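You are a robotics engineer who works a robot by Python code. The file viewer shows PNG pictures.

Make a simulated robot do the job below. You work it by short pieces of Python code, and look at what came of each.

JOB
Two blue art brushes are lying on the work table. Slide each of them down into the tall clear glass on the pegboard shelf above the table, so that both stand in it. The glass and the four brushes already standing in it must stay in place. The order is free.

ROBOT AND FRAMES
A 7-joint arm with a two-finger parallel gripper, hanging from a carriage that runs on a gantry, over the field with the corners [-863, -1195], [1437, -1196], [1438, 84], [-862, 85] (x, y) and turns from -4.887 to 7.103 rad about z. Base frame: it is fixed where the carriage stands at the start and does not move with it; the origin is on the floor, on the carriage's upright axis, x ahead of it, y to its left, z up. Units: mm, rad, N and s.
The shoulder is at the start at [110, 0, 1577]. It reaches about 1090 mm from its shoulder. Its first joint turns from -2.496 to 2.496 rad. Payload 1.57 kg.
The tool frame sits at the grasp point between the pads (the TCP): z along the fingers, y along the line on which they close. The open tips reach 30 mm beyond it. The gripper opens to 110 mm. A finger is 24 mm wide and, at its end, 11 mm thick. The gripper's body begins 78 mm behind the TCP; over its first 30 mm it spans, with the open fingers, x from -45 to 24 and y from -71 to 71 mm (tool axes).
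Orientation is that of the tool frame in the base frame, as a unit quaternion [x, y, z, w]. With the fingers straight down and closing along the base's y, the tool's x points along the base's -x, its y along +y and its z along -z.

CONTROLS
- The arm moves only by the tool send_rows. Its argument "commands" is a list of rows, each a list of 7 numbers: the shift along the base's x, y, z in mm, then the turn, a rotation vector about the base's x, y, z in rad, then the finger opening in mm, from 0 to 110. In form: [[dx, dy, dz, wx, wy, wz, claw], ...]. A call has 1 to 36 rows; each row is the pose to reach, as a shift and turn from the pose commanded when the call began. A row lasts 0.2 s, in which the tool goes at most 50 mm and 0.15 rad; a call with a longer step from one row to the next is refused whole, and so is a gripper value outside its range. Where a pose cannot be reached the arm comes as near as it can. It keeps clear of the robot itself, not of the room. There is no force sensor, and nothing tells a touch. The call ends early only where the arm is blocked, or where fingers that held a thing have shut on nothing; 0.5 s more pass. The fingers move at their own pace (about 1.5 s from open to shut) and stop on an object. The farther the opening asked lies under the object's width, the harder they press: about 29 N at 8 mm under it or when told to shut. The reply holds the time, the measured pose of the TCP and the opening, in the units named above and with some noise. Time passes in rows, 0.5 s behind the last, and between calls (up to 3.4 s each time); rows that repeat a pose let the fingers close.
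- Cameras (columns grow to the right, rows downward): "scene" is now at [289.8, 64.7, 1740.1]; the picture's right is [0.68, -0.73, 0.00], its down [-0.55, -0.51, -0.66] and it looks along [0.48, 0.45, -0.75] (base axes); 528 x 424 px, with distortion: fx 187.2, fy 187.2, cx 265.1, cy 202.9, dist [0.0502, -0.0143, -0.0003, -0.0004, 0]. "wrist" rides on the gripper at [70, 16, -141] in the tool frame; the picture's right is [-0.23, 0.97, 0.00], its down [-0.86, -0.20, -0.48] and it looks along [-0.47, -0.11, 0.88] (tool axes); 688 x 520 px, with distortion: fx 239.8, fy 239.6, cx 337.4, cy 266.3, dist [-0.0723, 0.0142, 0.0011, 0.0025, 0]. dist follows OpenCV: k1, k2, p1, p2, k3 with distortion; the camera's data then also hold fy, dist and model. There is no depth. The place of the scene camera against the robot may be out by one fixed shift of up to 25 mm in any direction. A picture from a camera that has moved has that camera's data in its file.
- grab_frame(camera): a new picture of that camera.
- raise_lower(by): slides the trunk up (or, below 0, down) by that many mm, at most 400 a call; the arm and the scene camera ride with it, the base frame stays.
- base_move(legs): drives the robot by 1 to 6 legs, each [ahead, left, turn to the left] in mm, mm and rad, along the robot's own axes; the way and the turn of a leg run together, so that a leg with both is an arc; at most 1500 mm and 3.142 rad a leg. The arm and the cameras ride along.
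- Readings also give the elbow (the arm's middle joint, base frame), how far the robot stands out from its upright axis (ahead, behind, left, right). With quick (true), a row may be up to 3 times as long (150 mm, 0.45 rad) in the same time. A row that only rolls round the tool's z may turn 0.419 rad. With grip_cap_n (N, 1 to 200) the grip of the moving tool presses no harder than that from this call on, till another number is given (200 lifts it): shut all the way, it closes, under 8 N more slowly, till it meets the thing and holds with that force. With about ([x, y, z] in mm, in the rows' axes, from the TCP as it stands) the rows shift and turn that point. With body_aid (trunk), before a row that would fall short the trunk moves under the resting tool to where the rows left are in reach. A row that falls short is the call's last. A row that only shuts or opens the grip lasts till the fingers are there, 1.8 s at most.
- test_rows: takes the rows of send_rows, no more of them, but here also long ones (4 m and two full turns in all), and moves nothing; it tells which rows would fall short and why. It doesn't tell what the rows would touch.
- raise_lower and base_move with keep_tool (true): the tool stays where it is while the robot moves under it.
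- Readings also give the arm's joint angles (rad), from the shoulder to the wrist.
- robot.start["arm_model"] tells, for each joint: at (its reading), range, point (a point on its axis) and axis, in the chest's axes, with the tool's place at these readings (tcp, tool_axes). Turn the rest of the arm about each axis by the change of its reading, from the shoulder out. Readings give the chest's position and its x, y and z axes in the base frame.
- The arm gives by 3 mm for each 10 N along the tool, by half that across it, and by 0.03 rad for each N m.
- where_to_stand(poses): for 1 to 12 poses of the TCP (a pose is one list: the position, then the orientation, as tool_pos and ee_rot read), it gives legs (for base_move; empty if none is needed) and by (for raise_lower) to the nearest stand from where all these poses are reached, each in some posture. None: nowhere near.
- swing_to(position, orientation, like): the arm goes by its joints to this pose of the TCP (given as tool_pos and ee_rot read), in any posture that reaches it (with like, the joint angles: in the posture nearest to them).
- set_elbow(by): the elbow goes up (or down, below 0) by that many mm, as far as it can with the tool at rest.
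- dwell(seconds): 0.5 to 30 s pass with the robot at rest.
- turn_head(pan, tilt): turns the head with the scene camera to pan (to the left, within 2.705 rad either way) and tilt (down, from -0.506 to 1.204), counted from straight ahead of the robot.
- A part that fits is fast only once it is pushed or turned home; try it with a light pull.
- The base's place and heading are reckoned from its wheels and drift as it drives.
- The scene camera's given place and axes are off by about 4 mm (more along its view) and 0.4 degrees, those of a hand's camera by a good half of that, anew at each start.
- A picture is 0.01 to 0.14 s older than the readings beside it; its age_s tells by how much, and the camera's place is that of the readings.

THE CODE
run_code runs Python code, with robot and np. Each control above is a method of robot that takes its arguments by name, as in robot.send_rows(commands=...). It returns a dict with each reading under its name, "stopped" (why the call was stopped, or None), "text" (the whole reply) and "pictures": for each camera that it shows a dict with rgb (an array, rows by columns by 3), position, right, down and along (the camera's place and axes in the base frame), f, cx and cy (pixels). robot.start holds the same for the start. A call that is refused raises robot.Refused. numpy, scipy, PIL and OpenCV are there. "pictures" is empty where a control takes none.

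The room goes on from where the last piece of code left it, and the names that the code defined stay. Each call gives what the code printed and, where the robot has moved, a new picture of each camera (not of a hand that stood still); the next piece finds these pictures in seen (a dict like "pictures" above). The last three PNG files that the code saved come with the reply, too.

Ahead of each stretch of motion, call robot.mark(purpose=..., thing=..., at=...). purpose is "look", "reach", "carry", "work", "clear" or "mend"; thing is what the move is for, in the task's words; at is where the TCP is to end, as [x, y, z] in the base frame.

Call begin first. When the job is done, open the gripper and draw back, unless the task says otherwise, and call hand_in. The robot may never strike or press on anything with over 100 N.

Request:
begin()

```text
The code runs in /workdir/runs/start0.
clock: 0.0
tool_pos: [705.3, -220.0, 1000.9]
ee_rot: [0.0, 1.0, 0.0, 0.001]
gripper_width: 109.8
joint angles: [-0.237, 0.387, 0.4, 0.103, 0.291, -0.564, -0.487]
elbow: [512.3, -119.6, 1302.1]
trunk travel left (down, up): [-510.0, 85.0]
robot x, y, heading: [3.1, 2.6, -0.0]
stands out: [771.0, 140.0, 134.0, 290.0]
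chest position: [0.5, 0.5, 1491.9]
chest axes: [[1.0, 0.0, 0.0], [0.0, 1.0, 0.0], [0.0, 0.0, 1.0]]
head pan, tilt: [0.747, 0.855]
at 0 s; pictures: scene, wrist
```

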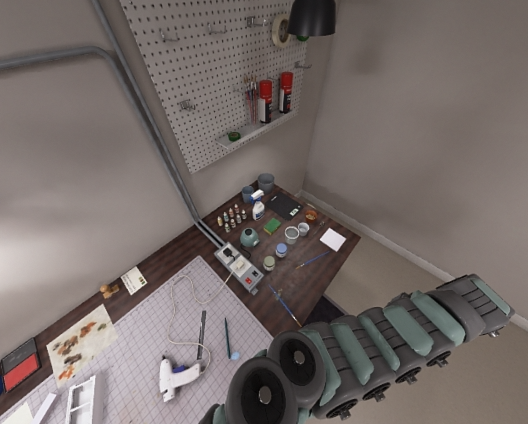

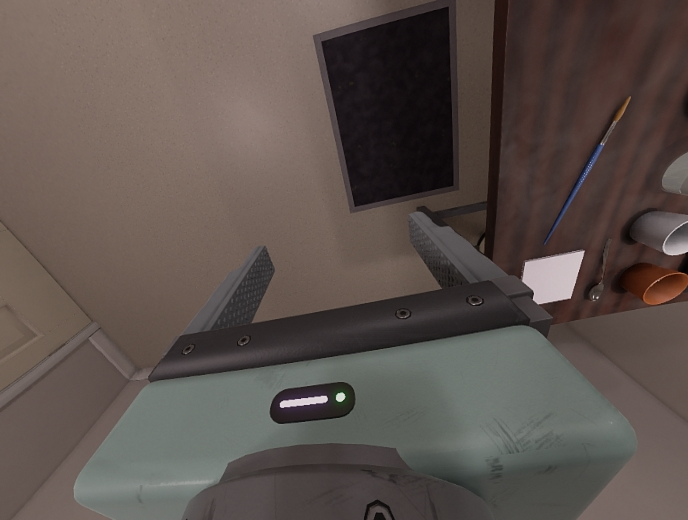

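```python
import cv2, json
from PIL import Image
s=robot.start
for k,v in s.items():
    if k!='pictures': print(k,':',v)
for c,p in s['pictures'].items():
    print(c,{k:v for k,v in p.items() if k!='rgb'})
def save(img,name,box=None,scale=1):
    im=Image.fromarray(img)
    if box: im=im.crop(box)
    im=im.resize((int(im.width*scale),int(im.height*scale)),Image.BICUBIC)
    im.save(name)
save(s['pictures']['scene']['rgb'],'a.png',(200,0,360,160),6)
save(s['pictures']['scene']['rgb'],'b.png',(200,160,380,340),6)
```

```text
stopped : None
text : clock: 0.0
tool_pos: [705.3, -220.0, 1000.9]
ee_rot: [0.0, 1.0, 0.0, 0.001]
gripper_width: 109.8
joint angles: [-0.237, 0.387, 0.4, 0.103, 0.291, -0.564, -0.487]
elbow: [512.3, -119.6, 1302.1]
trunk travel left (down, up): [-510.0, 85.0]
robot x, y, heading: [3.1, 2.6, -0.0]
stands out: [771.0, 140.0, 134.0, 290.0]
chest position: [0.5, 0.5, 1491.9]
chest axes: [[1.0, 0.0, 0.0], [0.0, 1.0, 0.0], [0.0, 0.0, 1.0]]
head pan, tilt: [0.747, 0.855]
clock : 0.0
tool_pos : [705.3, -220.0, 1000.9]
ee_rot : [0.0, 1.0, 0.0, 0.001]
gripper_width : 109.8
joint angles : [-0.237, 0.387, 0.4, 0.103, 0.291, -0.564, -0.487]
elbow : [512.3, -119.6, 1302.1]
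trunk travel left (down, up) : [-510.0, 85.0]
robot x, y, heading : [3.1, 2.6, -0.0]
stands out : [771.0, 140.0, 134.0, 290.0]
chest position : [0.5, 0.5, 1491.9]
chest axes : [[1.0, 0.0, 0.0], [0.0, 1.0, 0.0], [0.0, 0.0, 1.0]]
head pan, tilt : [0.747, 0.855]
arm_model : {'at': [-0.23684, 0.38799, 0.40038, 0.10367, 0.29077, -0.56304, -0.48625], 'range': [[-2.46091, 2.46091], [-0.41888, 0.64577], [-0.62832, 0.62832], [-0.29671, 0.64577], [-2.86234, 2.86234], [-0.68068, 0.68068], [-3.00197, 3.00197]], 'point': [[110.0, 0.0, 85.0], [178.3, 16.5, -106.8], [296.0, 18.8, -156.3], [513.4, -117.6, -190.0], [570.6, -147.9, -182.3], [705.2, -219.0, -258.4], [705.2, -219.0, -318.4]], 'axis': [[0.0, 0.0, -1.0], [0.7037, -2.9163, 0.0], [-0.7696, -0.1857, -1.8366], [-1.9104, -3.3254, 1.1368], [0.8779, -0.464, 0.1181], [-1.4017, -2.6524, -0.0013], [0.0001, 0.0005, -1.0]], 'slides': [False, False, False, False, False, False, False], 'tcp': [705.3, -218.9, -491.4], 'tool_axes': [[-1.0, 0.0, -0.0001], [0.0, 1.0, 0.0005], [0.0001, 0.0005, -1.0]]}
scene {'position': array([ 289.8,   64.7, 1740.1]), 'right': array([ 0.6795, -0.7337,  0.    ]), 'down': array([-0.5538, -0.5129, -0.6559]), 'along': array([ 0.4812,  0.4457, -0.7548]), 'f': 187.2, 'cx': 265.1, 'cy': 202.9, 'fy': 187.2, 'dist': array([ 0.0502, -0.0143, -0.0003, -0.0004,  0.    ]), 'model': 'radial', 'age_s': 0.027}
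wrist {'position': array([ 634.3, -202.2, 1140.3]), 'right': array([2.292e-01, 9.734e-01, 8.000e-04]), 'down': array([ 0.8547, -0.2016,  0.4784]), 'along': array([ 0.4659, -0.1089, -0.8781]), 'f': 239.8, 'cx': 337.4, 'cy': 266.3, 'fy': 239.6, 'dist': array([-0.0723,  0.0142,  0.0011,  0.0025,  0.    ]), 'model': 'radial', 'age_s': 0.035}
at 0 s; pictures: a.png, b.png
```

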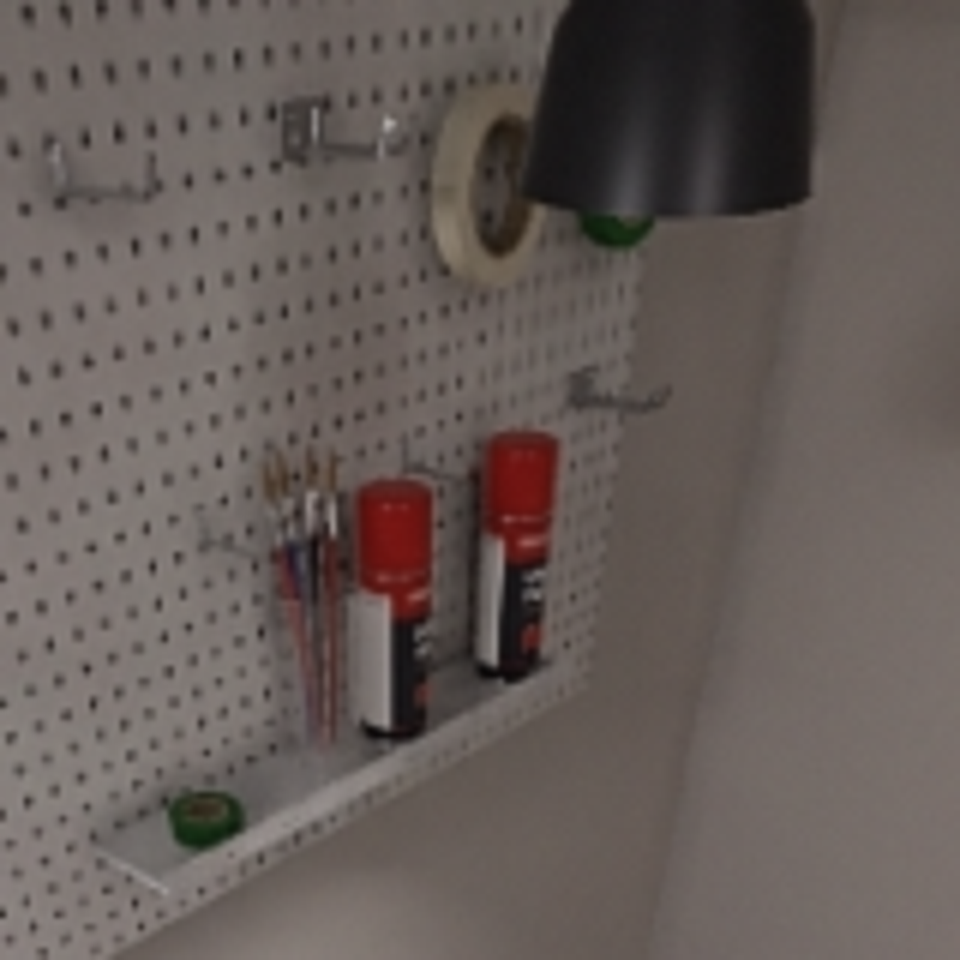

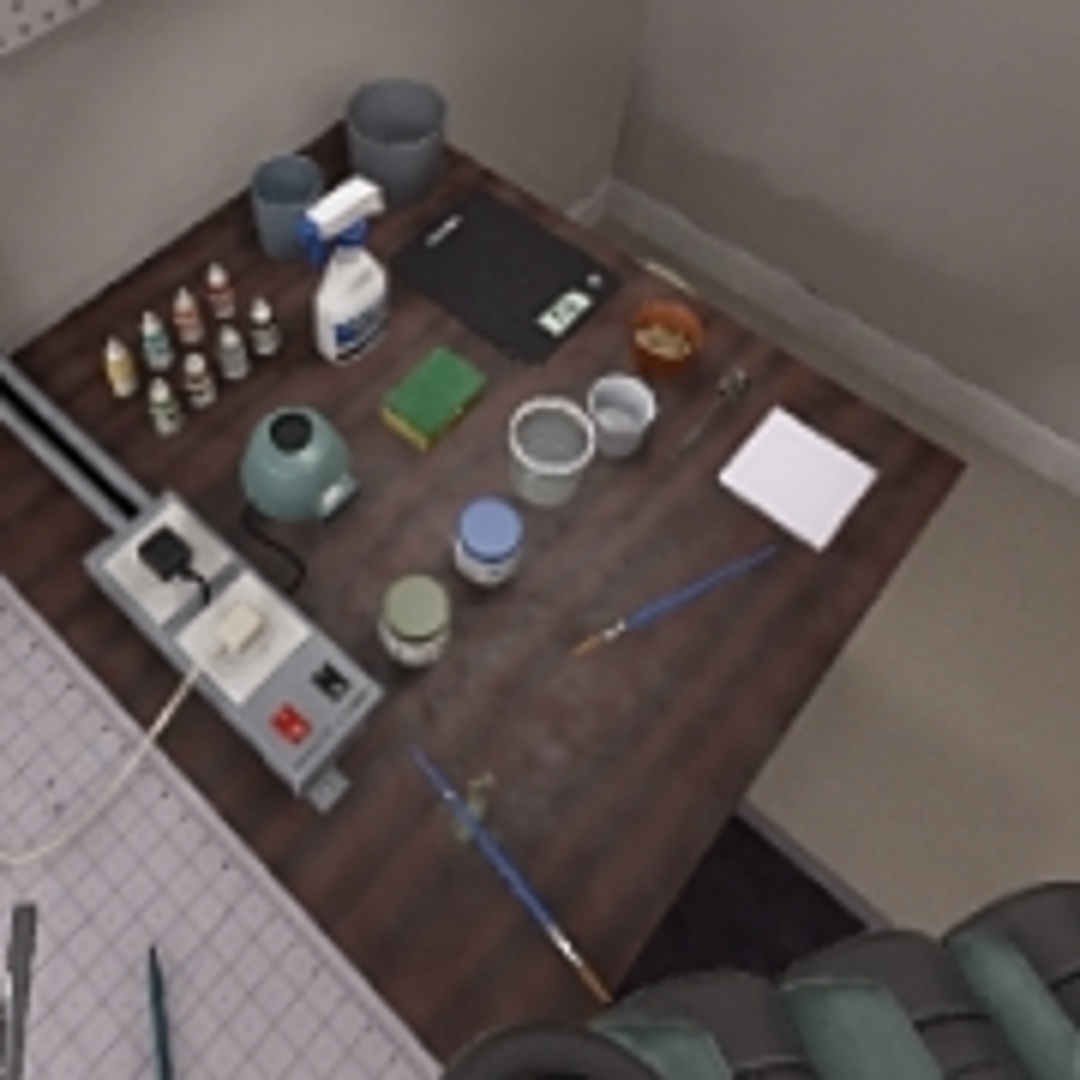

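```python
from scipy.spatial.transform import Rotation as Rot
def KD(p): return np.array([[p['f'],0,p['cx']],[0,p.get('fy',p['f']),p['cy']],[0,0,1.]]),np.array(p['dist'],float)
def RM(p): return np.array([p['right'],p['down'],p['along']]).T
def ray(p,uv):
    K,D=KD(p)
    n=cv2.undistortPointsIter(np.array([[uv]],float),K,D,None,None,(cv2.TERM_CRITERIA_COUNT|cv2.TERM_CRITERIA_EPS,100,1e-9))[0,0]
    d=RM(p)@np.array([n[0],n[1],1]); return np.array(p['position'],float),d/np.linalg.norm(d)
def proj(p,X):
    K,D=KD(p); X=np.atleast_2d(np.array(X,float))
    Xc=(X-p['position'])@RM(p)
    return cv2.projectPoints(Xc,np.zeros(3),np.zeros(3),K,D)[0][:,0]
def onplane(p,uv,v,ax=2):
    o,d=ray(p,uv); return o+d*(v-o[ax])/d[ax]
def tri(rs):
    A=np.zeros((3,3));b=np.zeros(3)
    for o,d in rs:
        M=np.eye(3)-np.outer(d,d);A+=M;b+=M@o
    X=np.linalg.solve(A,b)
    return X,[float(np.linalg.norm(np.cross(X-o,d))) for o,d in rs]
def avg(cam,n=6):
    ps=[robot.grab_frame(camera=cam)['pictures'][cam] for i in range(n)]
    p=dict(ps[-1]); p['rgb']=np.mean([q['rgb'].astype(float) for q in ps],0).round().astype(np.uint8)
    for k in ['position','right','down','along']: p[k]=np.mean([q[k] for q in ps],0)
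    return p
def zoom(p,name,box,scale,gain=1.0,marks=None,step=10):
    img=np.clip(p['rgb'].astype(float)*gain,0,255).astype(np.uint8)
    x0,y0,x1,y1=box
    im=cv2.resize(img[y0:y1,x0:x1],None,fx=scale,fy=scale,interpolation=cv2.INTER_CUBIC)
    im=np.ascontiguousarray(im)
    for x in range((x0+step-1)//step*step,x1,step):
        X=int((x-x0+.5)*scale); cv2.line(im,(X,0),(X,8),(255,255,0),1); cv2.putText(im,str(x),(X-12,20),0,.38,(255,255,0),1)
    for y in range((y0+step-1)//step*step,y1,step):
        Y=int((y-y0+.5)*scale); cv2.line(im,(0,Y),(8,Y),(255,255,0),1); cv2.putText(im,str(y),(10,Y+4),0,.38,(255,255,0),1)
    if marks is not None:
        for u,v in marks:
            cv2.circle(im,(int((u-x0+.5)*scale),int((v-y0+.5)*scale)),2,(0,255,0),-1)
    Image.fromarray(im).save(name)
np.set_printoptions(precision=3,suppress=True,linewidth=150)
S0=avg('scene');W0=avg('wrist')
print(S0['position'],W0['position'])
zoom(S0,'a.png',(225,65,300,150),12,1.5)
zoom(S0,'b.png',(260,240,340,335),11,1.5)
zoom(W0,'c.png',(480,80,688,340),4,1.5,step=20)
```

```text
[ 289.8   64.7 1740.1] [ 634.3 -202.2 1140.3]
at 0 s; pictures: a.png, b.png, c.png
```

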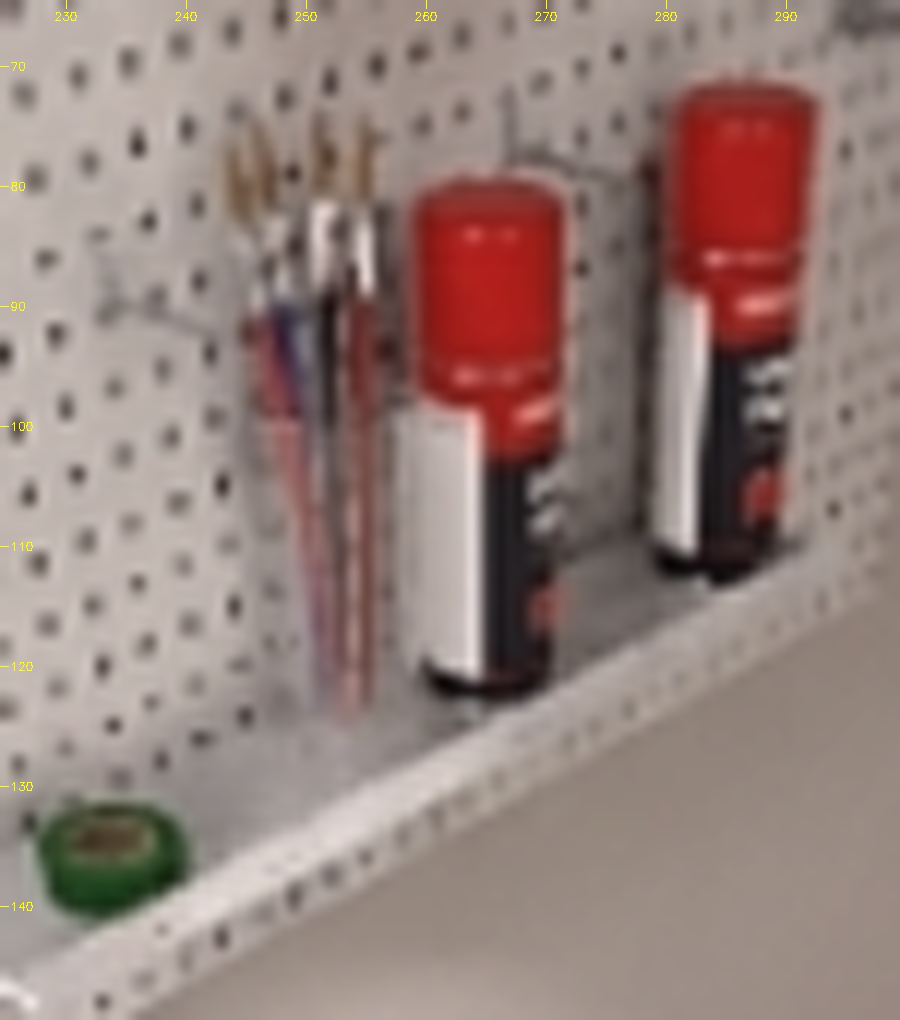

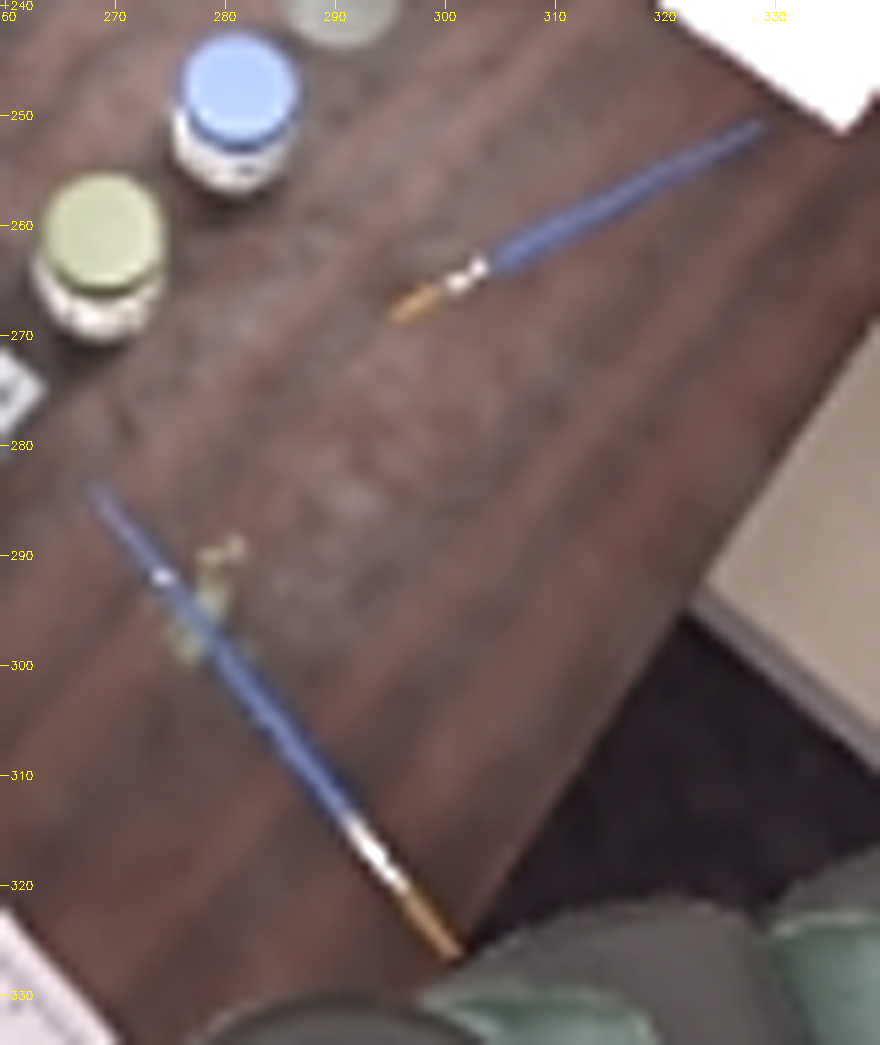

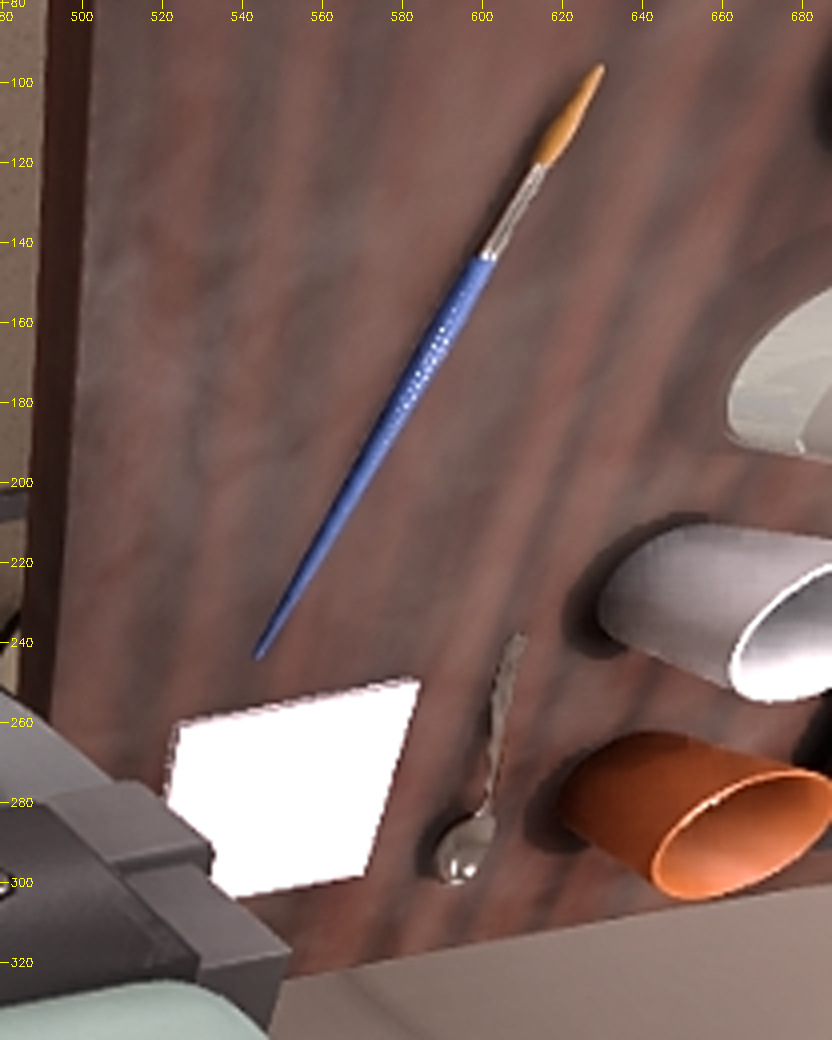

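```python
pairs={'Atip':((295.0,268.7),(630.2,95.5)),'Aend':((329.0,250.8),(543.8,244.3)),'Afer':((304.0,263.8),(601.5,143.5)),'paper':((336.2,251.6),(523.5,260.5))}
for k,(a,b) in pairs.items(): print(k,tri([ray(S0,a),ray(W0,b)]))
for z in (740,760,780,800):
    print(z,'B',onplane(S0,(267.8,283.6),z),onplane(S0,(301.3,326.5),z),'A',onplane(W0,(630.2,95.5),z),onplane(W0,(543.8,244.3),z))
    print('wall',onplane(S0,(256,181),z),onplane(S0,(203,219),z),onplane(S0,(40,335),z))
for y in (550,600,650,700):
    print(y,[onplane(S0,uv,y,1) for uv in [(253,126),(252,98),(251,74),(265,121),(265,81)]])
```

```text
Atip (array([673.356, 210.511, 762.305]), [9.433278419283324, 9.433278419283493])
Aend (array([895.599, 136.833, 746.168]), [8.433882563350563, 8.433882563350604])
Afer (array([730.514, 192.859, 756.865]), [8.711976331569282, 8.711976331569309])
paper (array([924.967, 105.458, 740.095]), [6.710482785999792, 6.710482786000059])
740 B [535.374 273.246 740.   ] [502.962  42.747 740.   ] A [666.676 227.605 740.   ] [889.533 138.478 740.   ]
wall [1046.251  862.954  740.   ] [548.498 858.669 740.   ] [-273.549  851.811  740.   ]
760 B [530.463 269.075 760.   ] [498.699  43.186 760.   ] A [665.059 206.131 760.   ] [876.781 121.457 760.   ]
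wall [1031.123  846.991  760.   ] [543.325 842.792 760.   ] [-262.283  836.071  760.   ]
780 B [525.552 264.905 780.   ] [494.437  43.625 780.   ] A [663.441 184.657 780.   ] [864.029 104.436 780.   ]
wall [1015.996  831.027  780.   ] [538.151 826.914 780.   ] [-251.017  820.33   780.   ]
800 B [520.641 260.734 800.   ] [490.174  44.064 800.   ] A [661.823 163.183 800.   ] [851.277  87.415 800.   ]
wall [1000.868  815.064  800.   ] [532.978 811.036 800.   ] [-239.752  804.589  800.   ]
550 [array([ 748.588,  550.   , 1402.789]), array([ 750.684,  550.   , 1495.666]), array([ 751.598,  550.   , 1560.861]), array([ 813.283,  550.   , 1398.47 ]), array([ 813.437,  550.   , 1529.671])]
600 [array([ 795.856,  600.   , 1368.036]), array([ 798.168,  600.   , 1470.482]), array([ 799.177,  600.   , 1542.394]), array([ 867.217,  600.   , 1363.273]), array([ 867.387,  600.   , 1507.991])]
650 [array([ 843.125,  650.   , 1333.283]), array([ 845.653,  650.   , 1445.298]), array([ 846.756,  650.   , 1523.927]), array([ 921.151,  650.   , 1328.075]), array([ 921.337,  650.   , 1486.311])]
700 [array([ 890.393,  700.   , 1298.53 ]), array([ 893.137,  700.   , 1420.114]), array([ 894.334,  700.   , 1505.46 ]), array([ 975.085,  700.   , 1292.877]), array([ 975.287,  700.   , 1464.63 ])]
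at 0 s; pictures: none, as the robot has not moved
```

```python
robot.mark(purpose="look",thing="tall clear glass on the pegboard shelf",at=[705,-220,1001])
r=robot.turn_head(pan=0.747,tilt=0.35)
print(r['text'])
S1=avg('scene')
print({k:v for k,v in S1.items() if k!='rgb'})
zoom(S1,'a.png',(0,0,528,424),2,1.3,step=50)
```

```text
clock: 1.3
tool_pos: [705.2, -220.0, 1000.9]
ee_rot: [0.0, 1.0, 0.0, 0.001]
gripper_width: 109.8
joint angles: [-0.237, 0.387, 0.4, 0.103, 0.291, -0.564, -0.487]
elbow: [512.3, -119.6, 1302.1]
trunk travel left (down, up): [-510.0, 85.0]
robot x, y, heading: [3.1, 2.6, -0.0]
stands out: [771.0, 140.0, 133.0, 290.0]
chest position: [0.5, 0.5, 1491.9]
chest axes: [[1.0, 0.0, 0.0], [0.0, 1.0, 0.0], [0.0, 0.0, 1.0]]
head pan, tilt: [0.747, 0.353]
{'position': array([ 306.4,   80. , 1794.7]), 'right': array([ 0.679, -0.734,  0.   ]), 'down': array([-0.254, -0.235, -0.938]), 'along': array([ 0.688,  0.638, -0.346]), 'f': 187.2, 'cx': 265.1, 'cy': 202.9, 'fy': 187.2, 'dist': array([ 0.05 , -0.014, -0.   , -0.   ,  0.   ]), 'model': 'radial', 'age_s': 0.031}
at 1 s; pictures: scene, wrist, a.png
```

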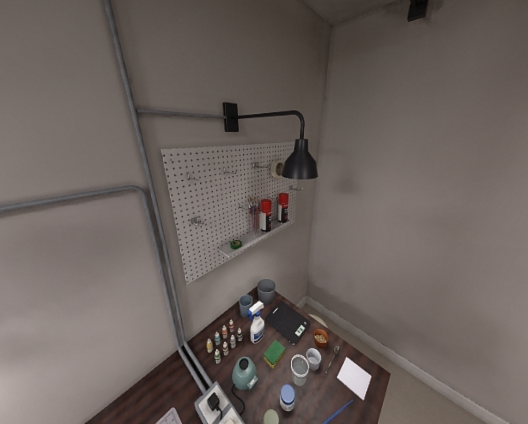

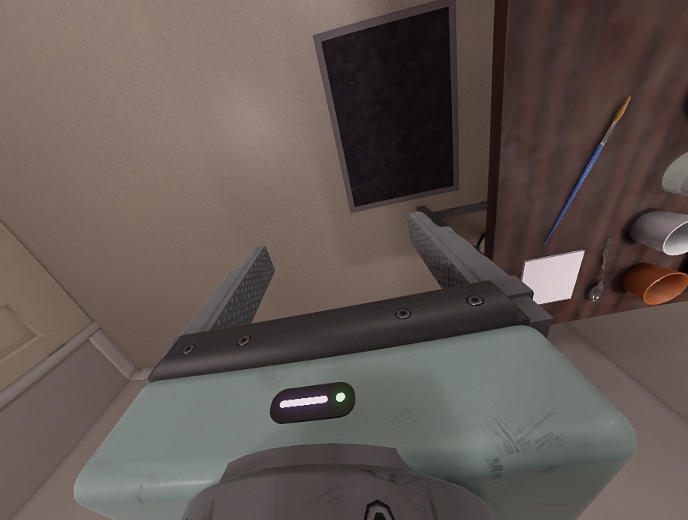

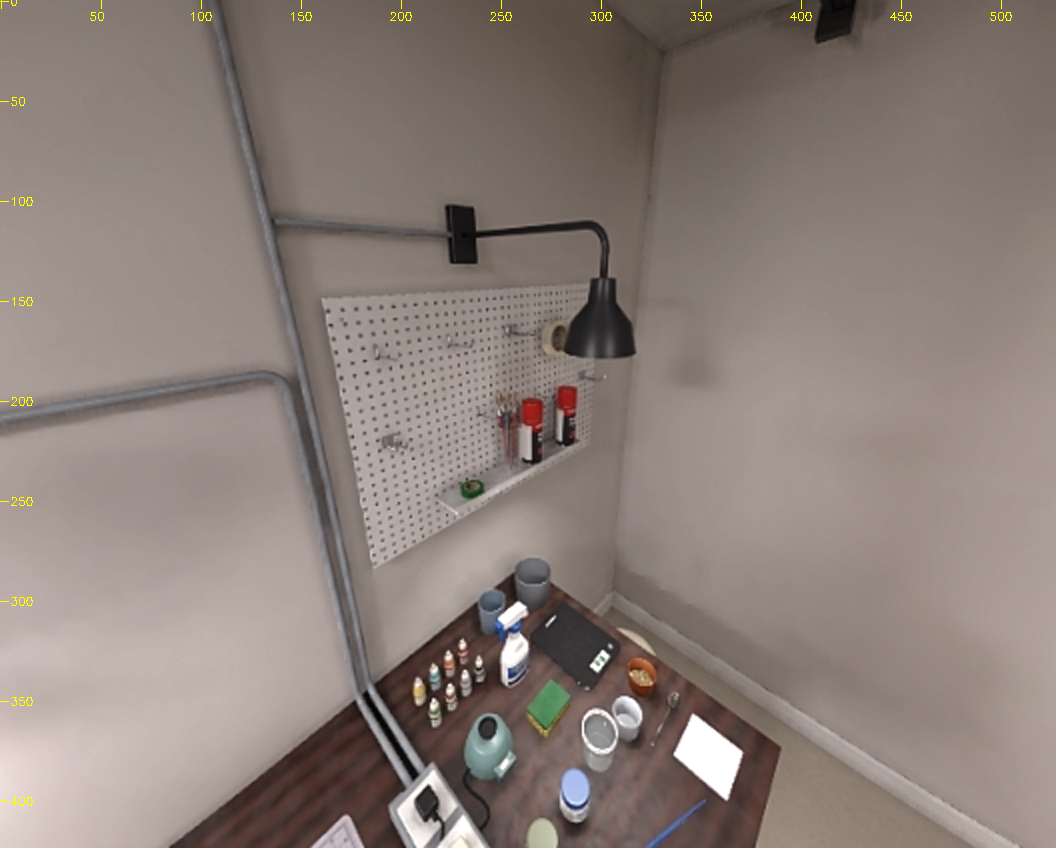

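```python
m=onplane(S1,(232,117),840,1); print('mount',m)
print('shade',[onplane(S1,uv,m[0],0) for uv in [(299,177),(282,176),(317,177),(301,139),(297,112)]])
print(tri([ray(S1,(299.5,176)),ray(S0,(311,32))]))
print('shelf',[onplane(S1,uv,1245) for uv in [(218,250),(228,257),(289,220)]])
AM=s['arm_model']
q0=np.array(AM['at']);QR=np.array(AM['range']);PT=np.array(AM['point']);AX=np.array(AM['axis'])
def fk(q,full=False):
    R=np.eye(3);t=np.zeros(3);pts=[]
    for i in range(7):
        pts.append(R@PT[i]+t)
        Ri=Rot.from_rotvec(AX[i]*(q[i]-q0[i])).as_matrix()
        ti=PT[i]-Ri@PT[i]
        t=R@ti+t;R=R@Ri
    p=R@np.array(AM['tcp'])+t; Rt=R@np.array(AM['tool_axes']).T
    return (p,Rt,np.array(pts)) if full else (p,Rt)
print(fk(q0,True)); print(fk(np.zeros(7),True))
zoom(W0,'a.png',(150,190,560,400),3,1.8,step=20)
```

```text
mount [ 902.935  840.    1864.315]
shade [array([ 902.935,  458.91 , 1642.266]), array([ 902.935,  539.252, 1634.517]), array([ 902.935,  386.109, 1652.921]), array([ 902.935,  461.171, 1776.362]), array([ 902.935,  484.358, 1862.041])]
(array([ 912.882,  463.364, 1643.847]), [0.046881757696707396, 0.0468817576967827])
shelf [array([ 737.421,  801.995, 1245.   ]), array([ 736.715,  718.419, 1245.   ]), array([1264.685,  746.005, 1245.   ])]
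(array([ 705.3, -218.9, -491.4]), array([[-1.   ,  0.   ,  0.   ],
       [ 0.   ,  1.   ,  0.001],
       [-0.   ,  0.001, -1.   ]]), array([[ 110. ,    0. ,   85. ],
       [ 178.3,   16.5, -106.8],
       [ 296. ,   18.8, -156.3],
       [ 513.4, -117.6, -190. ],
       [ 570.6, -147.9, -182.3],
       [ 705.2, -219. , -258.4],
       [ 705.2, -219. , -318.4]]))
(array([ 126.847,  -25.475, -928.074]), array([[-1.,  0., -0.],
       [ 0.,  1., -0.],
       [ 0., -0., -1.]]), array([[ 110.   ,    0.   ,   85.   ],
       [ 180.265,    0.014, -106.8  ],
       [ 180.291,  -25.359, -231.96 ],
       [ 220.293,  -25.367, -487.701],
       [ 220.287,  -25.431, -552.887],
       [ 126.765,  -25.45 , -695.074],
       [ 126.771,  -25.482, -755.074]]))
at 1 s; pictures: a.png
```

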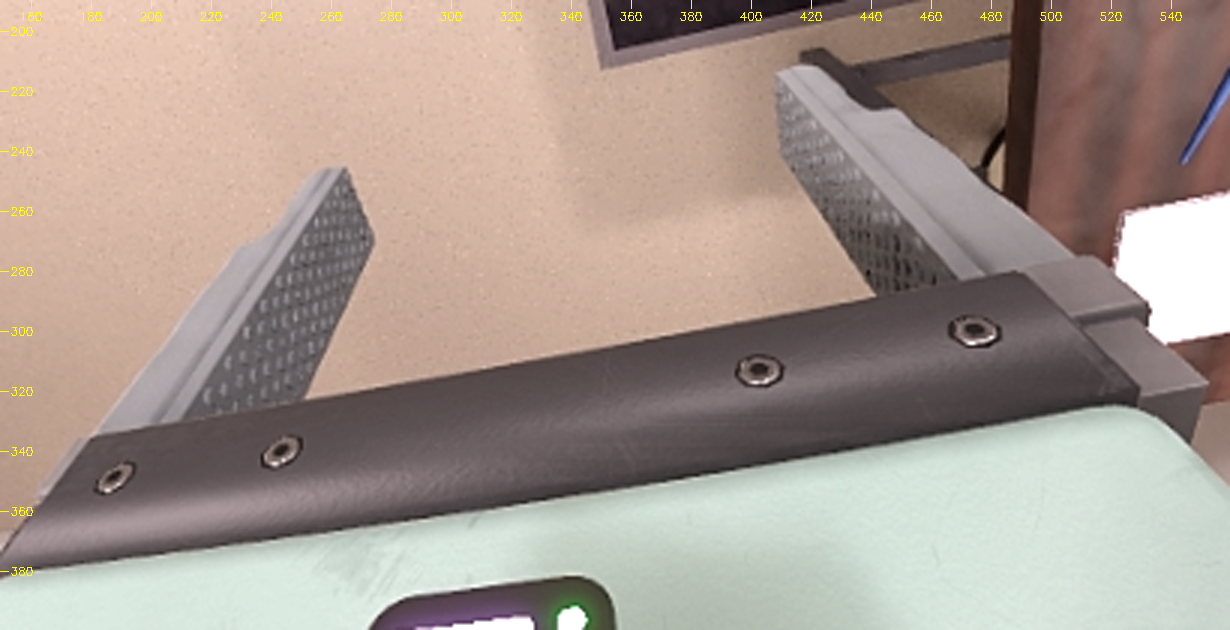

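```python
from scipy.optimize import least_squares
def unit(v): v=np.array(v,float); return v/np.linalg.norm(v)
def Rz(a): return Rot.from_rotvec([0,0,a]).as_matrix()
QM=QR.mean(1);QH=(QR[:,1]-QR[:,0])/2;SC=np.linalg.norm(AX,axis=1)
def ik(p,R,st,qs,wq=0.02):
    c=np.array([st[0],st[1],st[3]]);B=Rz(st[2])
    pl=B.T@(p-c);Rl=B.T@R
    def f(q):
        a,b=fk(q)
        return np.r_[(a-pl)/100,Rot.from_matrix(b@Rl.T).as_rotvec()*2,wq*(q-qs)*SC*0.3,wq*((q-QM)/QH)**3]
    r=least_squares(f,np.clip(qs,QR[:,0]+1e-3,QR[:,1]-1e-3),bounds=(QR[:,0],QR[:,1]),max_nfev=60)
    pts=fk(r.x,True)[2]@B.T+c
    return r.x,np.linalg.norm(r.fun[:6]),pts
T=np.radians(25)
def Rgrasp(h,t=T):
    h=unit([h[0],h[1],0]);up=np.array([0,0,1.])
    z=-np.cos(t)*up+np.sin(t)*h;x=np.cos(t)*h+np.sin(t)*up
    return np.array([x,np.cross(z,x),z]).T
def Rins(yaw,pitch):
    f=np.array([np.sin(yaw),np.cos(yaw),0]);up=np.array([0,0,1.])
    z=np.cos(pitch)*f-np.sin(pitch)*up;x=-np.cos(pitch)*up-np.sin(pitch)*f
    return np.array([x,np.cross(z,x),z]).T
GP=np.array([7,0,28.])
RB=Rgrasp([0.137,0.99]);RA=Rgrasp([0.93,-0.37]);RI=Rins(np.radians(38),np.radians(18))
P={'B':(np.array([510,115,755])-RB@GP,RB),'A':(np.array([735,190,755])-RA@GP,RA),'hi':(np.array([945,750,1560])-RI@GP,RI),'lo':(np.array([950,760,1410])-RI@GP,RI)}
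rng=np.random.default_rng(0)
import time
for st in [(450,60,0.6,1492),(550,0,1.0,1492),(650,-50,1.57,1492),(600,50,1.57,1492),(560,60,1.2,1540)]:
    print(st)
    for k,(p,R) in P.items():
        sols=[]
        for i in range(5):
            q,e,pts=ik(p,R,st,QM+QH*rng.uniform(-.6,.6,7),0.005)
            if e<0.01: sols.append((np.abs((q-QM)/QH).max(),q,pts[3],pts[5]))
        sols.sort(key=lambda a:a[0])
        for so in sols[:2]: print('  ',k,round(so[0],2),so[1],so[2].round(),so[3].round())
```

```text
(450, 60, 0.6, 1492)
   B 0.79 [ 0.68  -0.307  0.069  0.374 -2.264  0.231 -2.126] [ 329.   78. 1125.] [494.  -0. 989.]
   B 0.81 [ 0.559 -0.316  0.051  0.374 -2.236  0.209 -2.077] [ 328.   62. 1131.] [494.  -1. 989.]
   A 0.79 [-0.189 -0.161 -0.286  0.548 -0.832 -0.447 -2.266] [ 424.  165. 1065.] [627. 233. 989.]
   A 0.93 [ 1.638 -0.329 -0.424  0.308 -2.658  0.004 -1.913] [ 606.  339. 1189.] [627. 233. 989.]
   hi 0.89 [ 0.051  0.552 -0.449  0.349 -0.501 -0.603  0.123] [ 748.  454. 1449.] [ 793.  556. 1647.]
   hi 0.9 [-0.002  0.546 -0.421  0.362 -0.509 -0.614  0.086] [ 746.  464. 1445.] [ 793.  556. 1647.]
   lo 0.82 [-0.153  0.399 -0.437  0.448 -0.73  -0.561 -0.204] [ 683.  489. 1317.] [ 798.  566. 1497.]
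   lo 0.85 [-0.215  0.401 -0.381  0.462 -0.683 -0.578 -0.208] [ 687.  498. 1311.] [ 798.  566. 1497.]
(550, 0, 1.0, 1492)
   B 0.86 [ 1.125 -0.343  0.343  0.481  1.052 -0.265  1.465] [ 402.  -70. 1184.] [494.  -0. 989.]
   B 0.88 [ 0.961 -0.352  0.294  0.485  0.975 -0.246  1.587] [ 412.  -82. 1184.] [494.  -0. 989.]
   A 0.73 [ 0.83  -0.253 -0.191  0.367  2.097  0.142  1.138] [ 450.  136. 1094.] [627. 233. 989.]
   A 0.83 [ 1.424 -0.317 -0.472  0.326 -2.378 -0.066 -1.728] [ 565.  312. 1193.] [627. 233. 989.]
   hi 0.87 [-1.018  0.562  0.546  0.352 -0.052 -0.59  -0.101] [ 704.  478. 1453.] [ 793.  556. 1647.]
   hi 0.91 [ 0.197  0.543 -0.413  0.367 -0.696 -0.622  0.076] [ 747.  469. 1442.] [ 793.  556. 1647.]
   lo 0.81 [ 0.069  0.402 -0.432  0.447 -0.889 -0.553 -0.162] [ 687.  480. 1319.] [ 798.  566. 1497.]
   lo 0.82 [ 0.058  0.402 -0.422  0.45  -0.881 -0.556 -0.165] [ 687.  481. 1318.] [ 798.  566. 1497.]
(650, -50, 1.57, 1492)
   B 0.7 [-0.752 -0.235 -0.221  0.363  1.993  0.201  1.479] [ 677.  -92. 1088.] [494.  -0. 989.]
   B 0.71 [-0.524 -0.262 -0.229  0.362  1.895  0.15   1.371] [ 650. -116. 1107.] [494.  -0. 989.]
   A 0.86 [ 1.439 -0.29  -0.538  0.308 -2.326 -0.175 -1.393] [ 533.  246. 1195.] [627. 233. 989.]
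   A 0.91 [ 0.934 -0.212 -0.569  0.405 -1.628 -0.255 -1.837] [ 499.  205. 1175.] [627. 233. 989.]
   hi 0.89 [-0.37   0.549  0.416  0.364 -0.214 -0.604 -0.043] [ 719.  477. 1447.] [ 793.  556. 1647.]
   hi 0.91 [ 0.8    0.566 -0.332  0.129  2.607  0.359 -2.611] [ 837.  426. 1466.] [ 794.  556. 1647.]
   lo 0.79 [ 0.531  0.41  -0.401  0.422 -0.928 -0.54  -0.051] [ 701.  459. 1322.] [ 798.  566. 1497.]
   lo 0.92 [-0.19   0.384  0.43   0.461  0.065 -0.624  0.33 ] [ 799.  448. 1303.] [ 798.  566. 1497.]
(600, 50, 1.57, 1492)
   B 0.71 [-1.1   -0.264 -0.265  0.35   1.782  0.228  1.96 ] [ 684.    0. 1114.] [494.  -0. 989.]
   B 0.79 [-1.943 -0.145 -0.496  0.459 -1.334 -0.477 -1.204] [ 673.  -14. 1128.] [494.  -0. 989.]
   A 0.82 [ 0.212 -0.214 -0.217  0.563 -0.778 -0.506 -1.66 ] [ 496.   68. 1075.] [627. 233. 989.]
   A 1.0 [ 2.348 -0.315 -0.295  0.34  -2.862  0.021 -1.218] [ 554.  370. 1155.] [627. 233. 989.]
   hi 0.94 [ 1.281  0.566 -0.548  0.159  2.69   0.378 -2.666] [ 835.  441. 1456.] [ 794.  556. 1647.]
   hi 0.94 [ 1.028  0.532 -0.421  0.226  2.68   0.436 -2.837] [ 827.  490. 1432.] [ 794.  556. 1647.]
   lo 0.87 [ 0.661  0.393 -0.487  0.522 -1.004 -0.594 -0.43 ] [ 659.  538. 1320.] [ 798.  566. 1497.]
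   lo 0.88 [ 0.649  0.394 -0.474  0.524 -0.995 -0.598 -0.432] [ 660.  540. 1319.] [ 798.  566. 1497.]
(560, 60, 1.2, 1540)
   B 0.71 [-1.081 -0.267 -0.193  0.304  1.503  0.158  2.059] [ 652.   -6. 1152.] [494.  -0. 989.]
   B 0.84 [-0.225 -0.332 -0.038  0.357  1.054  0.003  2.004] [ 573.  -63. 1193.] [494.  -0. 989.]
   A 0.68 [ 0.262 -0.202 -0.238  0.493 -0.827 -0.389 -1.873] [ 468.  138. 1121.] [627. 233. 989.]
   A 0.7 [-0.184 -0.203 -0.153  0.506 -0.693 -0.479 -1.446] [ 529.   66. 1108.] [627. 233. 989.]
   hi 0.97 [ 0.356  0.485 -0.468  0.481 -0.965 -0.662 -0.304] [ 698.  544. 1441.] [ 793.  556. 1647.]
   lo 0.83 [ 0.268  0.35  -0.488  0.543 -0.98  -0.567 -0.489] [ 643.  533. 1335.] [ 798.  566. 1497.]
   lo 0.83 [ 0.266  0.35  -0.486  0.543 -0.979 -0.568 -0.489] [ 643.  533. 1334.] [ 798.  566. 1497.]
at 1 s; pictures: none, as the robot has not moved
```

```python
from scipy.interpolate import CubicSpline, PchipInterpolator
from scipy.spatial.transform import RotationSpline, Slerp
last=r
def cur(r=None):
    r=r or last
    return np.array(r['tool_pos'],float),Rot.from_quat(r['ee_rot']).as_matrix()
def mkpath(wps,start=None,vmax=42,wmax=0.125,ease=True,nmin=2):
    p0,R0=start or cur()
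    ps=np.array([p0]+[w[0] for w in wps]);Rs=Rot.from_matrix(np.array([R0]+[w[1] for w in wps]))
    d=[max(np.linalg.norm(ps[i+1]-ps[i])/vmax,(Rs[i+1]*Rs[i].inv()).magnitude()/wmax,1e-3) for i in range(len(ps)-1)]
    t=np.r_[0,np.cumsum(d)]
    fp=PchipInterpolator(t,ps);fr=RotationSpline(t,Rs) if len(t)>2 else Slerp(t,Rs)
    tt=np.linspace(0,t[-1],600);pp=fp(tt);rr=fr(tt)
    ds=np.maximum(np.linalg.norm(np.diff(pp,axis=0),axis=1)/vmax,(rr[1:]*rr[:-1].inv()).magnitude()/wmax)
    S=np.r_[0,np.cumsum(ds)]
    n=max(nmin,int(np.ceil(S[-1])))
    while True:
        k=np.arange(n);w=np.minimum(1,np.minimum((k+1)/2.5,(n-k)/2.5)) if ease else np.ones(n)
        if S[-1]*w.max()/w.sum()<=1: break
        n+=1
    tk=np.clip(np.interp(np.cumsum(w)/w.sum()*S[-1],S,tt),0,t[-1])
    return [(fp(a),fr(a).as_matrix()) for a in tk]
def torows(path,claw,start=None):
    p0,R0=start or cur()
    cl=np.linspace(claw[0],claw[1],len(path)+1)[1:] if isinstance(claw,tuple) else (claw if isinstance(claw,list) else [claw]*len(path))
    return [[*map(float,p-p0),*map(float,Rot.from_matrix(R@R0.T).as_rotvec()),float(c)] for (p,R),c in zip(path,cl)]
def simq(path,st,q):
    out=[]
    for p,R in path:
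        q,e,pts=ik(p,R,st,np.array(q),0.01); out.append((q,e,pts))
    return out
off=tri([ray(S0,pairs['Afer'][0]),ray(W0,pairs['Afer'][1])])
print(onplane(W0,pairs['Afer'][1],755)-onplane(S0,pairs['Afer'][0],755), onplane(W0,pairs['Atip'][1],755)-onplane(S0,pairs['Atip'][0],755),onplane(W0,pairs['Aend'][1],753)-onplane(S0,pairs['Aend'][0],753))
preB=np.array([495,120,755+75])-RB@GP
path=mkpath([(preB,RB)])
rows=torows(path,(110,40))
print(len(rows)); t=robot.test_rows(commands=rows); print(t['text'])
for q,e,pts in simq(path,(0,0,0,1492),last['joint angles'])[::3]: print(q,round(e,4),pts[3].round())
```

```text
[-18.226  -6.606   0.   ] [-20.512  -3.55    0.   ] [-20.042  -9.077   0.   ]
16
would fall short: row 10, 11, 12, 13, 14, 15, 16 (row 10: joint 3, 4 at its end (1 is at the shoulder); short by 10.0 mm and 0.035 rad; another posture of the arm reaches the last pose; with body_aid the robot looks for a place from which the rows are in reach)
[-0.097  0.457  0.29  -0.002  0.116 -0.47  -0.447] 0.0 [ 535. -125. 1358.]
[-0.145  0.474  0.297 -0.084  0.155 -0.402 -0.137] 0.0 [ 540. -108. 1375.]
[-0.243  0.466  0.346 -0.144  0.296 -0.345  0.101] 0.0 [ 538.  -88. 1370.]
[-0.328  0.443  0.392 -0.205  0.561 -0.282  0.192] 0.0001 [ 534.  -73. 1351.]
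[-0.559  0.386  0.511 -0.273  1.083 -0.269  0.001] 0.0002 [ 513.  -35. 1318.]
[-0.984  0.289  0.628 -0.297  1.48  -0.369  0.112] 0.0116 [ 473.   61. 1283.]
at 1 s; pictures: scene, wrist
```

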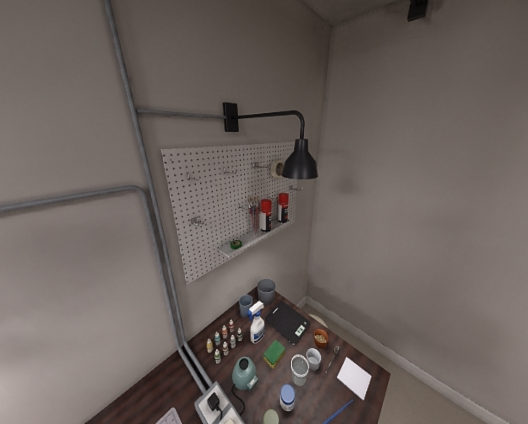

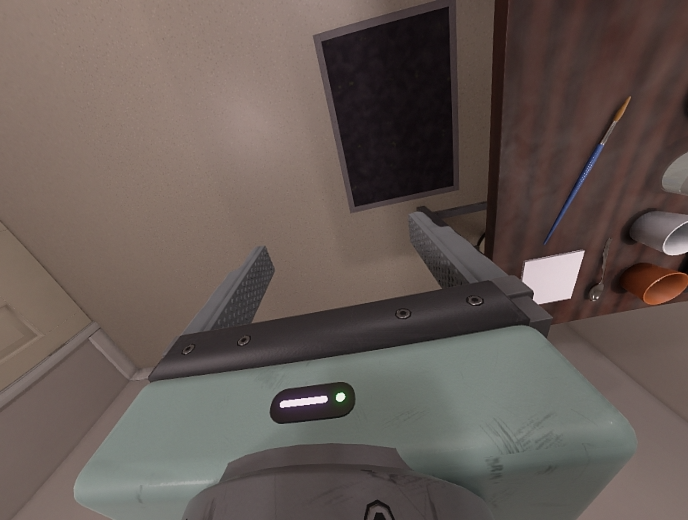

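```python
st0=(0,0,0,1492)
for seed in [(0,0.05,0,0.45,0,-0.55,-1.5),(0.3,0.05,-0.3,0.45,-0.5,-0.55,-1.5),(-0.3,0.05,0.3,0.45,0.5,-0.55,-1.5),(-0.6,0.2,0.55,0.45,0.8,-0.4,-1.0),(0.6,0.2,-0.55,0.45,-0.8,-0.4,-2.0)]:
    for pp in (preB,preB-[0,0,75]):
        q,e,pts=ik(pp,RB,st0,np.array(seed),0.01); print(q,round(e,4),pts[3].round())
print()
for st in [(355,0,0.9,1492),(355,0,0.9,1560),(400,-20,0.9,1540),(400,60,0.6,1540),(330,70,0.0,1540)]:
  for k in ['hi','lo','A']:
    seed=(0,0.5,0,0.3,0,-0.5,0) if k!='A' else (0,-0.1,0,0.5,0,-0.5,-1.8)
    q,e,pts=ik(*P[k],st,np.array(seed),0.01); print(st,k,q,round(e,4),pts[3].round())
```

```text
[-0.915 -0.135  0.628  0.501  0.853 -0.296 -3.002] 0.5657 [ 339. -143. 1182.]
[-1.587 -0.224  0.393  0.254 -1.035  0.107 -1.273] 0.0002 [ 318.  -86. 1121.]
[ 0.513 -0.01  -0.525  0.454 -0.677 -0.63   1.061] 0.0001 [ 296.  121. 1132.]
[ 0.655 -0.014 -0.447  0.363 -0.505 -0.546  1.137] 0.0 [ 294.   78. 1099.]
[-0.915 -0.135  0.628  0.501  0.853 -0.296 -3.002] 0.5657 [ 339. -143. 1182.]
[-1.661 -0.243  0.392  0.259 -0.931  0.091 -1.299] 0.0001 [ 325.  -84. 1130.]
[-0.915 -0.135  0.628  0.501  0.853 -0.296 -3.002] 0.5657 [ 339. -143. 1182.]
[-1.638 -0.237  0.393  0.257 -0.963  0.096 -1.29 ] 0.0002 [ 322.  -85. 1127.]
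[-0.607 -0.021  0.247  0.337 -2.233  0.359 -1.083] 0.0009 [ 266.  -70. 1033.]
[-1.082 -0.1    0.339  0.249 -1.676  0.209 -1.233] 0.0001 [ 280.  -76. 1063.]

(355, 0, 0.9, 1492) hi [-0.062  0.574  0.006  0.271 -0.04  -0.517  0.012] 0.0001 [ 699.  431. 1482.]
(355, 0, 0.9, 1492) lo [ 0.198  0.454 -0.224  0.33  -0.251 -0.479  0.019] 0.0 [ 694.  427. 1351.]
(355, 0, 0.9, 1492) A [ 0.183 -0.07  -0.126  0.523 -0.613 -0.535 -2.235] 0.0001 [ 422.  136. 1012.]
(355, 0, 0.9, 1560) hi [ 0.189  0.517 -0.194  0.308 -0.185 -0.51   0.06 ] 0.0 [ 705.  423. 1486.]
(355, 0, 0.9, 1560) lo [ 0.176  0.401 -0.217  0.354 -0.265 -0.458 -0.025] 0.0 [ 682.  425. 1362.]
(355, 0, 0.9, 1560) A [-0.028 -0.069  0.025  0.446 -0.374 -0.49  -1.804] 0.0 [ 473.   88. 1073.]
(400, -20, 0.9, 1540) hi [ 0.116  0.529 -0.21   0.309 -0.279 -0.526  0.097] 0.0 [ 716.  424. 1479.]
(400, -20, 0.9, 1540) lo [ 0.131  0.409 -0.264  0.358 -0.402 -0.472  0.008] 0.0 [ 691.  425. 1355.]
(400, -20, 0.9, 1540) A [ 0.054 -0.079 -0.141  0.469 -0.673 -0.481 -1.986] 0.0 [ 448.  113. 1063.]
(400, 60, 0.6, 1540) hi [ 0.028  0.503 -0.397  0.37  -0.456 -0.582  0.02 ] 0.0 [ 722.  458. 1455.]
(400, 60, 0.6, 1540) lo [-0.1    0.369 -0.375  0.439 -0.545 -0.529 -0.189] 0.0 [ 676.  473. 1330.]
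(400, 60, 0.6, 1540) A [-0.256 -0.128 -0.094  0.497 -0.577 -0.475 -1.959] 0.0 [ 452.  112. 1069.]
(330, 70, 0.0, 1540) hi [-0.758  0.539 -0.183  0.283 -0.201 -0.501  0.098] 0.0 [ 708.  415. 1490.]
(330, 70, 0.0, 1540) lo [-0.713  0.421 -0.258  0.331 -0.339 -0.45   0.023] 0.0001 [ 687.  417. 1367.]
(330, 70, 0.0, 1540) A [-0.732 -0.064 -0.143  0.46  -0.658 -0.471 -2.088] 0.0 [ 437.  131. 1062.]
at 1 s; pictures: none, as the robot has not moved
```

```python
for seed in [(0,0.05,0,0.45,0,-0.55,1.5),(0.3,0.05,-0.3,0.45,-0.5,-0.55,1.5),(-0.3,0.05,0.3,0.45,0.5,-0.55,1.5),(-0.6,0.2,0.55,0.45,0.8,-0.4,1.5)]:
    for pp in (preB,preB-[0,0,75]):
        q,e,pts=ik(pp,RB,st0,np.array(seed),0.01); print(q,round(e,4),pts[3].round())
qB,e,pts=ik(preB,RB,st0,np.array((-0.3,0.05,0.3,0.45,0.5,-0.55,1.5)),0.01)
for a in np.linspace(0,1,9):
    p,R,pts=fk(q0+(qB-q0)*a,True); print((p+[0,0,1492]).round(),R[:,2],(pts[3]+[0,0,1492]).round())
```

```text
[-0.33   0.031  0.373  0.479  1.126 -0.538  2.348] 0.0001 [ 306. -143. 1077.]
[-0.254  0.028  0.222  0.422  0.844 -0.522  2.052] 0.0001 [ 280.  -96. 1034.]
[ 0.49  -0.007 -0.51   0.459 -0.646 -0.638  1.079] 0.0001 [ 293.  120. 1125.]
[ 0.599 -0.008 -0.421  0.376 -0.444 -0.559  1.167] 0.0 [ 289.   78. 1089.]
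[-0.36   0.028  0.398  0.474  1.16  -0.525  2.361] 0.0001 [ 310. -147. 1085.]
[-0.391  0.019  0.315  0.404  1.003 -0.477  2.117] 0.0 [ 297. -113. 1056.]
[-0.389  0.025  0.42   0.469  1.192 -0.512  2.37 ] 0.0001 [ 314. -149. 1093.]
[-0.462  0.012  0.358  0.392  1.081 -0.454  2.136] 0.0 [ 305. -119. 1069.]
[ 705. -219. 1001.] [ 0.     0.001 -1.   ] [ 513. -118. 1302.]
[ 726. -203.  978.] [ 0.083 -0.02  -0.996] [ 502. -115. 1263.]
[ 737. -178.  956.] [ 0.156 -0.017 -0.988] [ 485. -113. 1226.]
[ 737. -142.  934.] [ 0.213  0.012 -0.977] [ 464. -114. 1193.]
[723. -97. 912.] [ 0.248  0.067 -0.967] [ 439. -117. 1162.]
[692. -47. 890.] [ 0.253  0.142 -0.957] [ 411. -121. 1136.]
[644.   6. 872.] [ 0.225  0.232 -0.946] [ 379. -128. 1114.]
[577.  57. 858.] [ 0.159  0.328 -0.931] [ 346. -136. 1097.]
[493. 102. 852.] [ 0.058  0.419 -0.906] [ 310. -147. 1085.]
at 1 s; pictures: none, as the robot has not moved
```

```python
robot.mark(purpose="reach",thing="near blue art brush",at=[float(x) for x in preB])
last=robot.swing_to(position=[float(x) for x in preB],orientation=[float(x) for x in Rot.from_matrix(RB).as_quat()],like=[float(x) for x in qB])
print(last['text'])
W1=avg('wrist');L1=last
zoom(W1,'a.png',(0,0,688,400),2,1.3,step=50)
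```

```text
clock: 5.2
tool_pos: [491.3, 102.0, 853.5]
ee_rot: [0.737, 0.641, 0.162, -0.141]
gripper_width: 109.8
joint angles: [-0.365, -0.016, 0.49, 0.431, 1.335, -0.452, 2.173]
elbow: [291.4, -124.1, 1129.6]
trunk travel left (down, up): [-510.0, 85.0]
robot x, y, heading: [3.1, 2.6, -0.0]
stands out: [563.0, 140.0, 134.0, 210.0]
chest position: [0.5, 0.5, 1492.1]
chest axes: [[1.0, 0.0, 0.0], [0.0, 1.0, 0.0], [0.0, 0.0, 1.0]]
head pan, tilt: [0.747, 0.353]
at 5 s; pictures: scene, wrist, a.png
```

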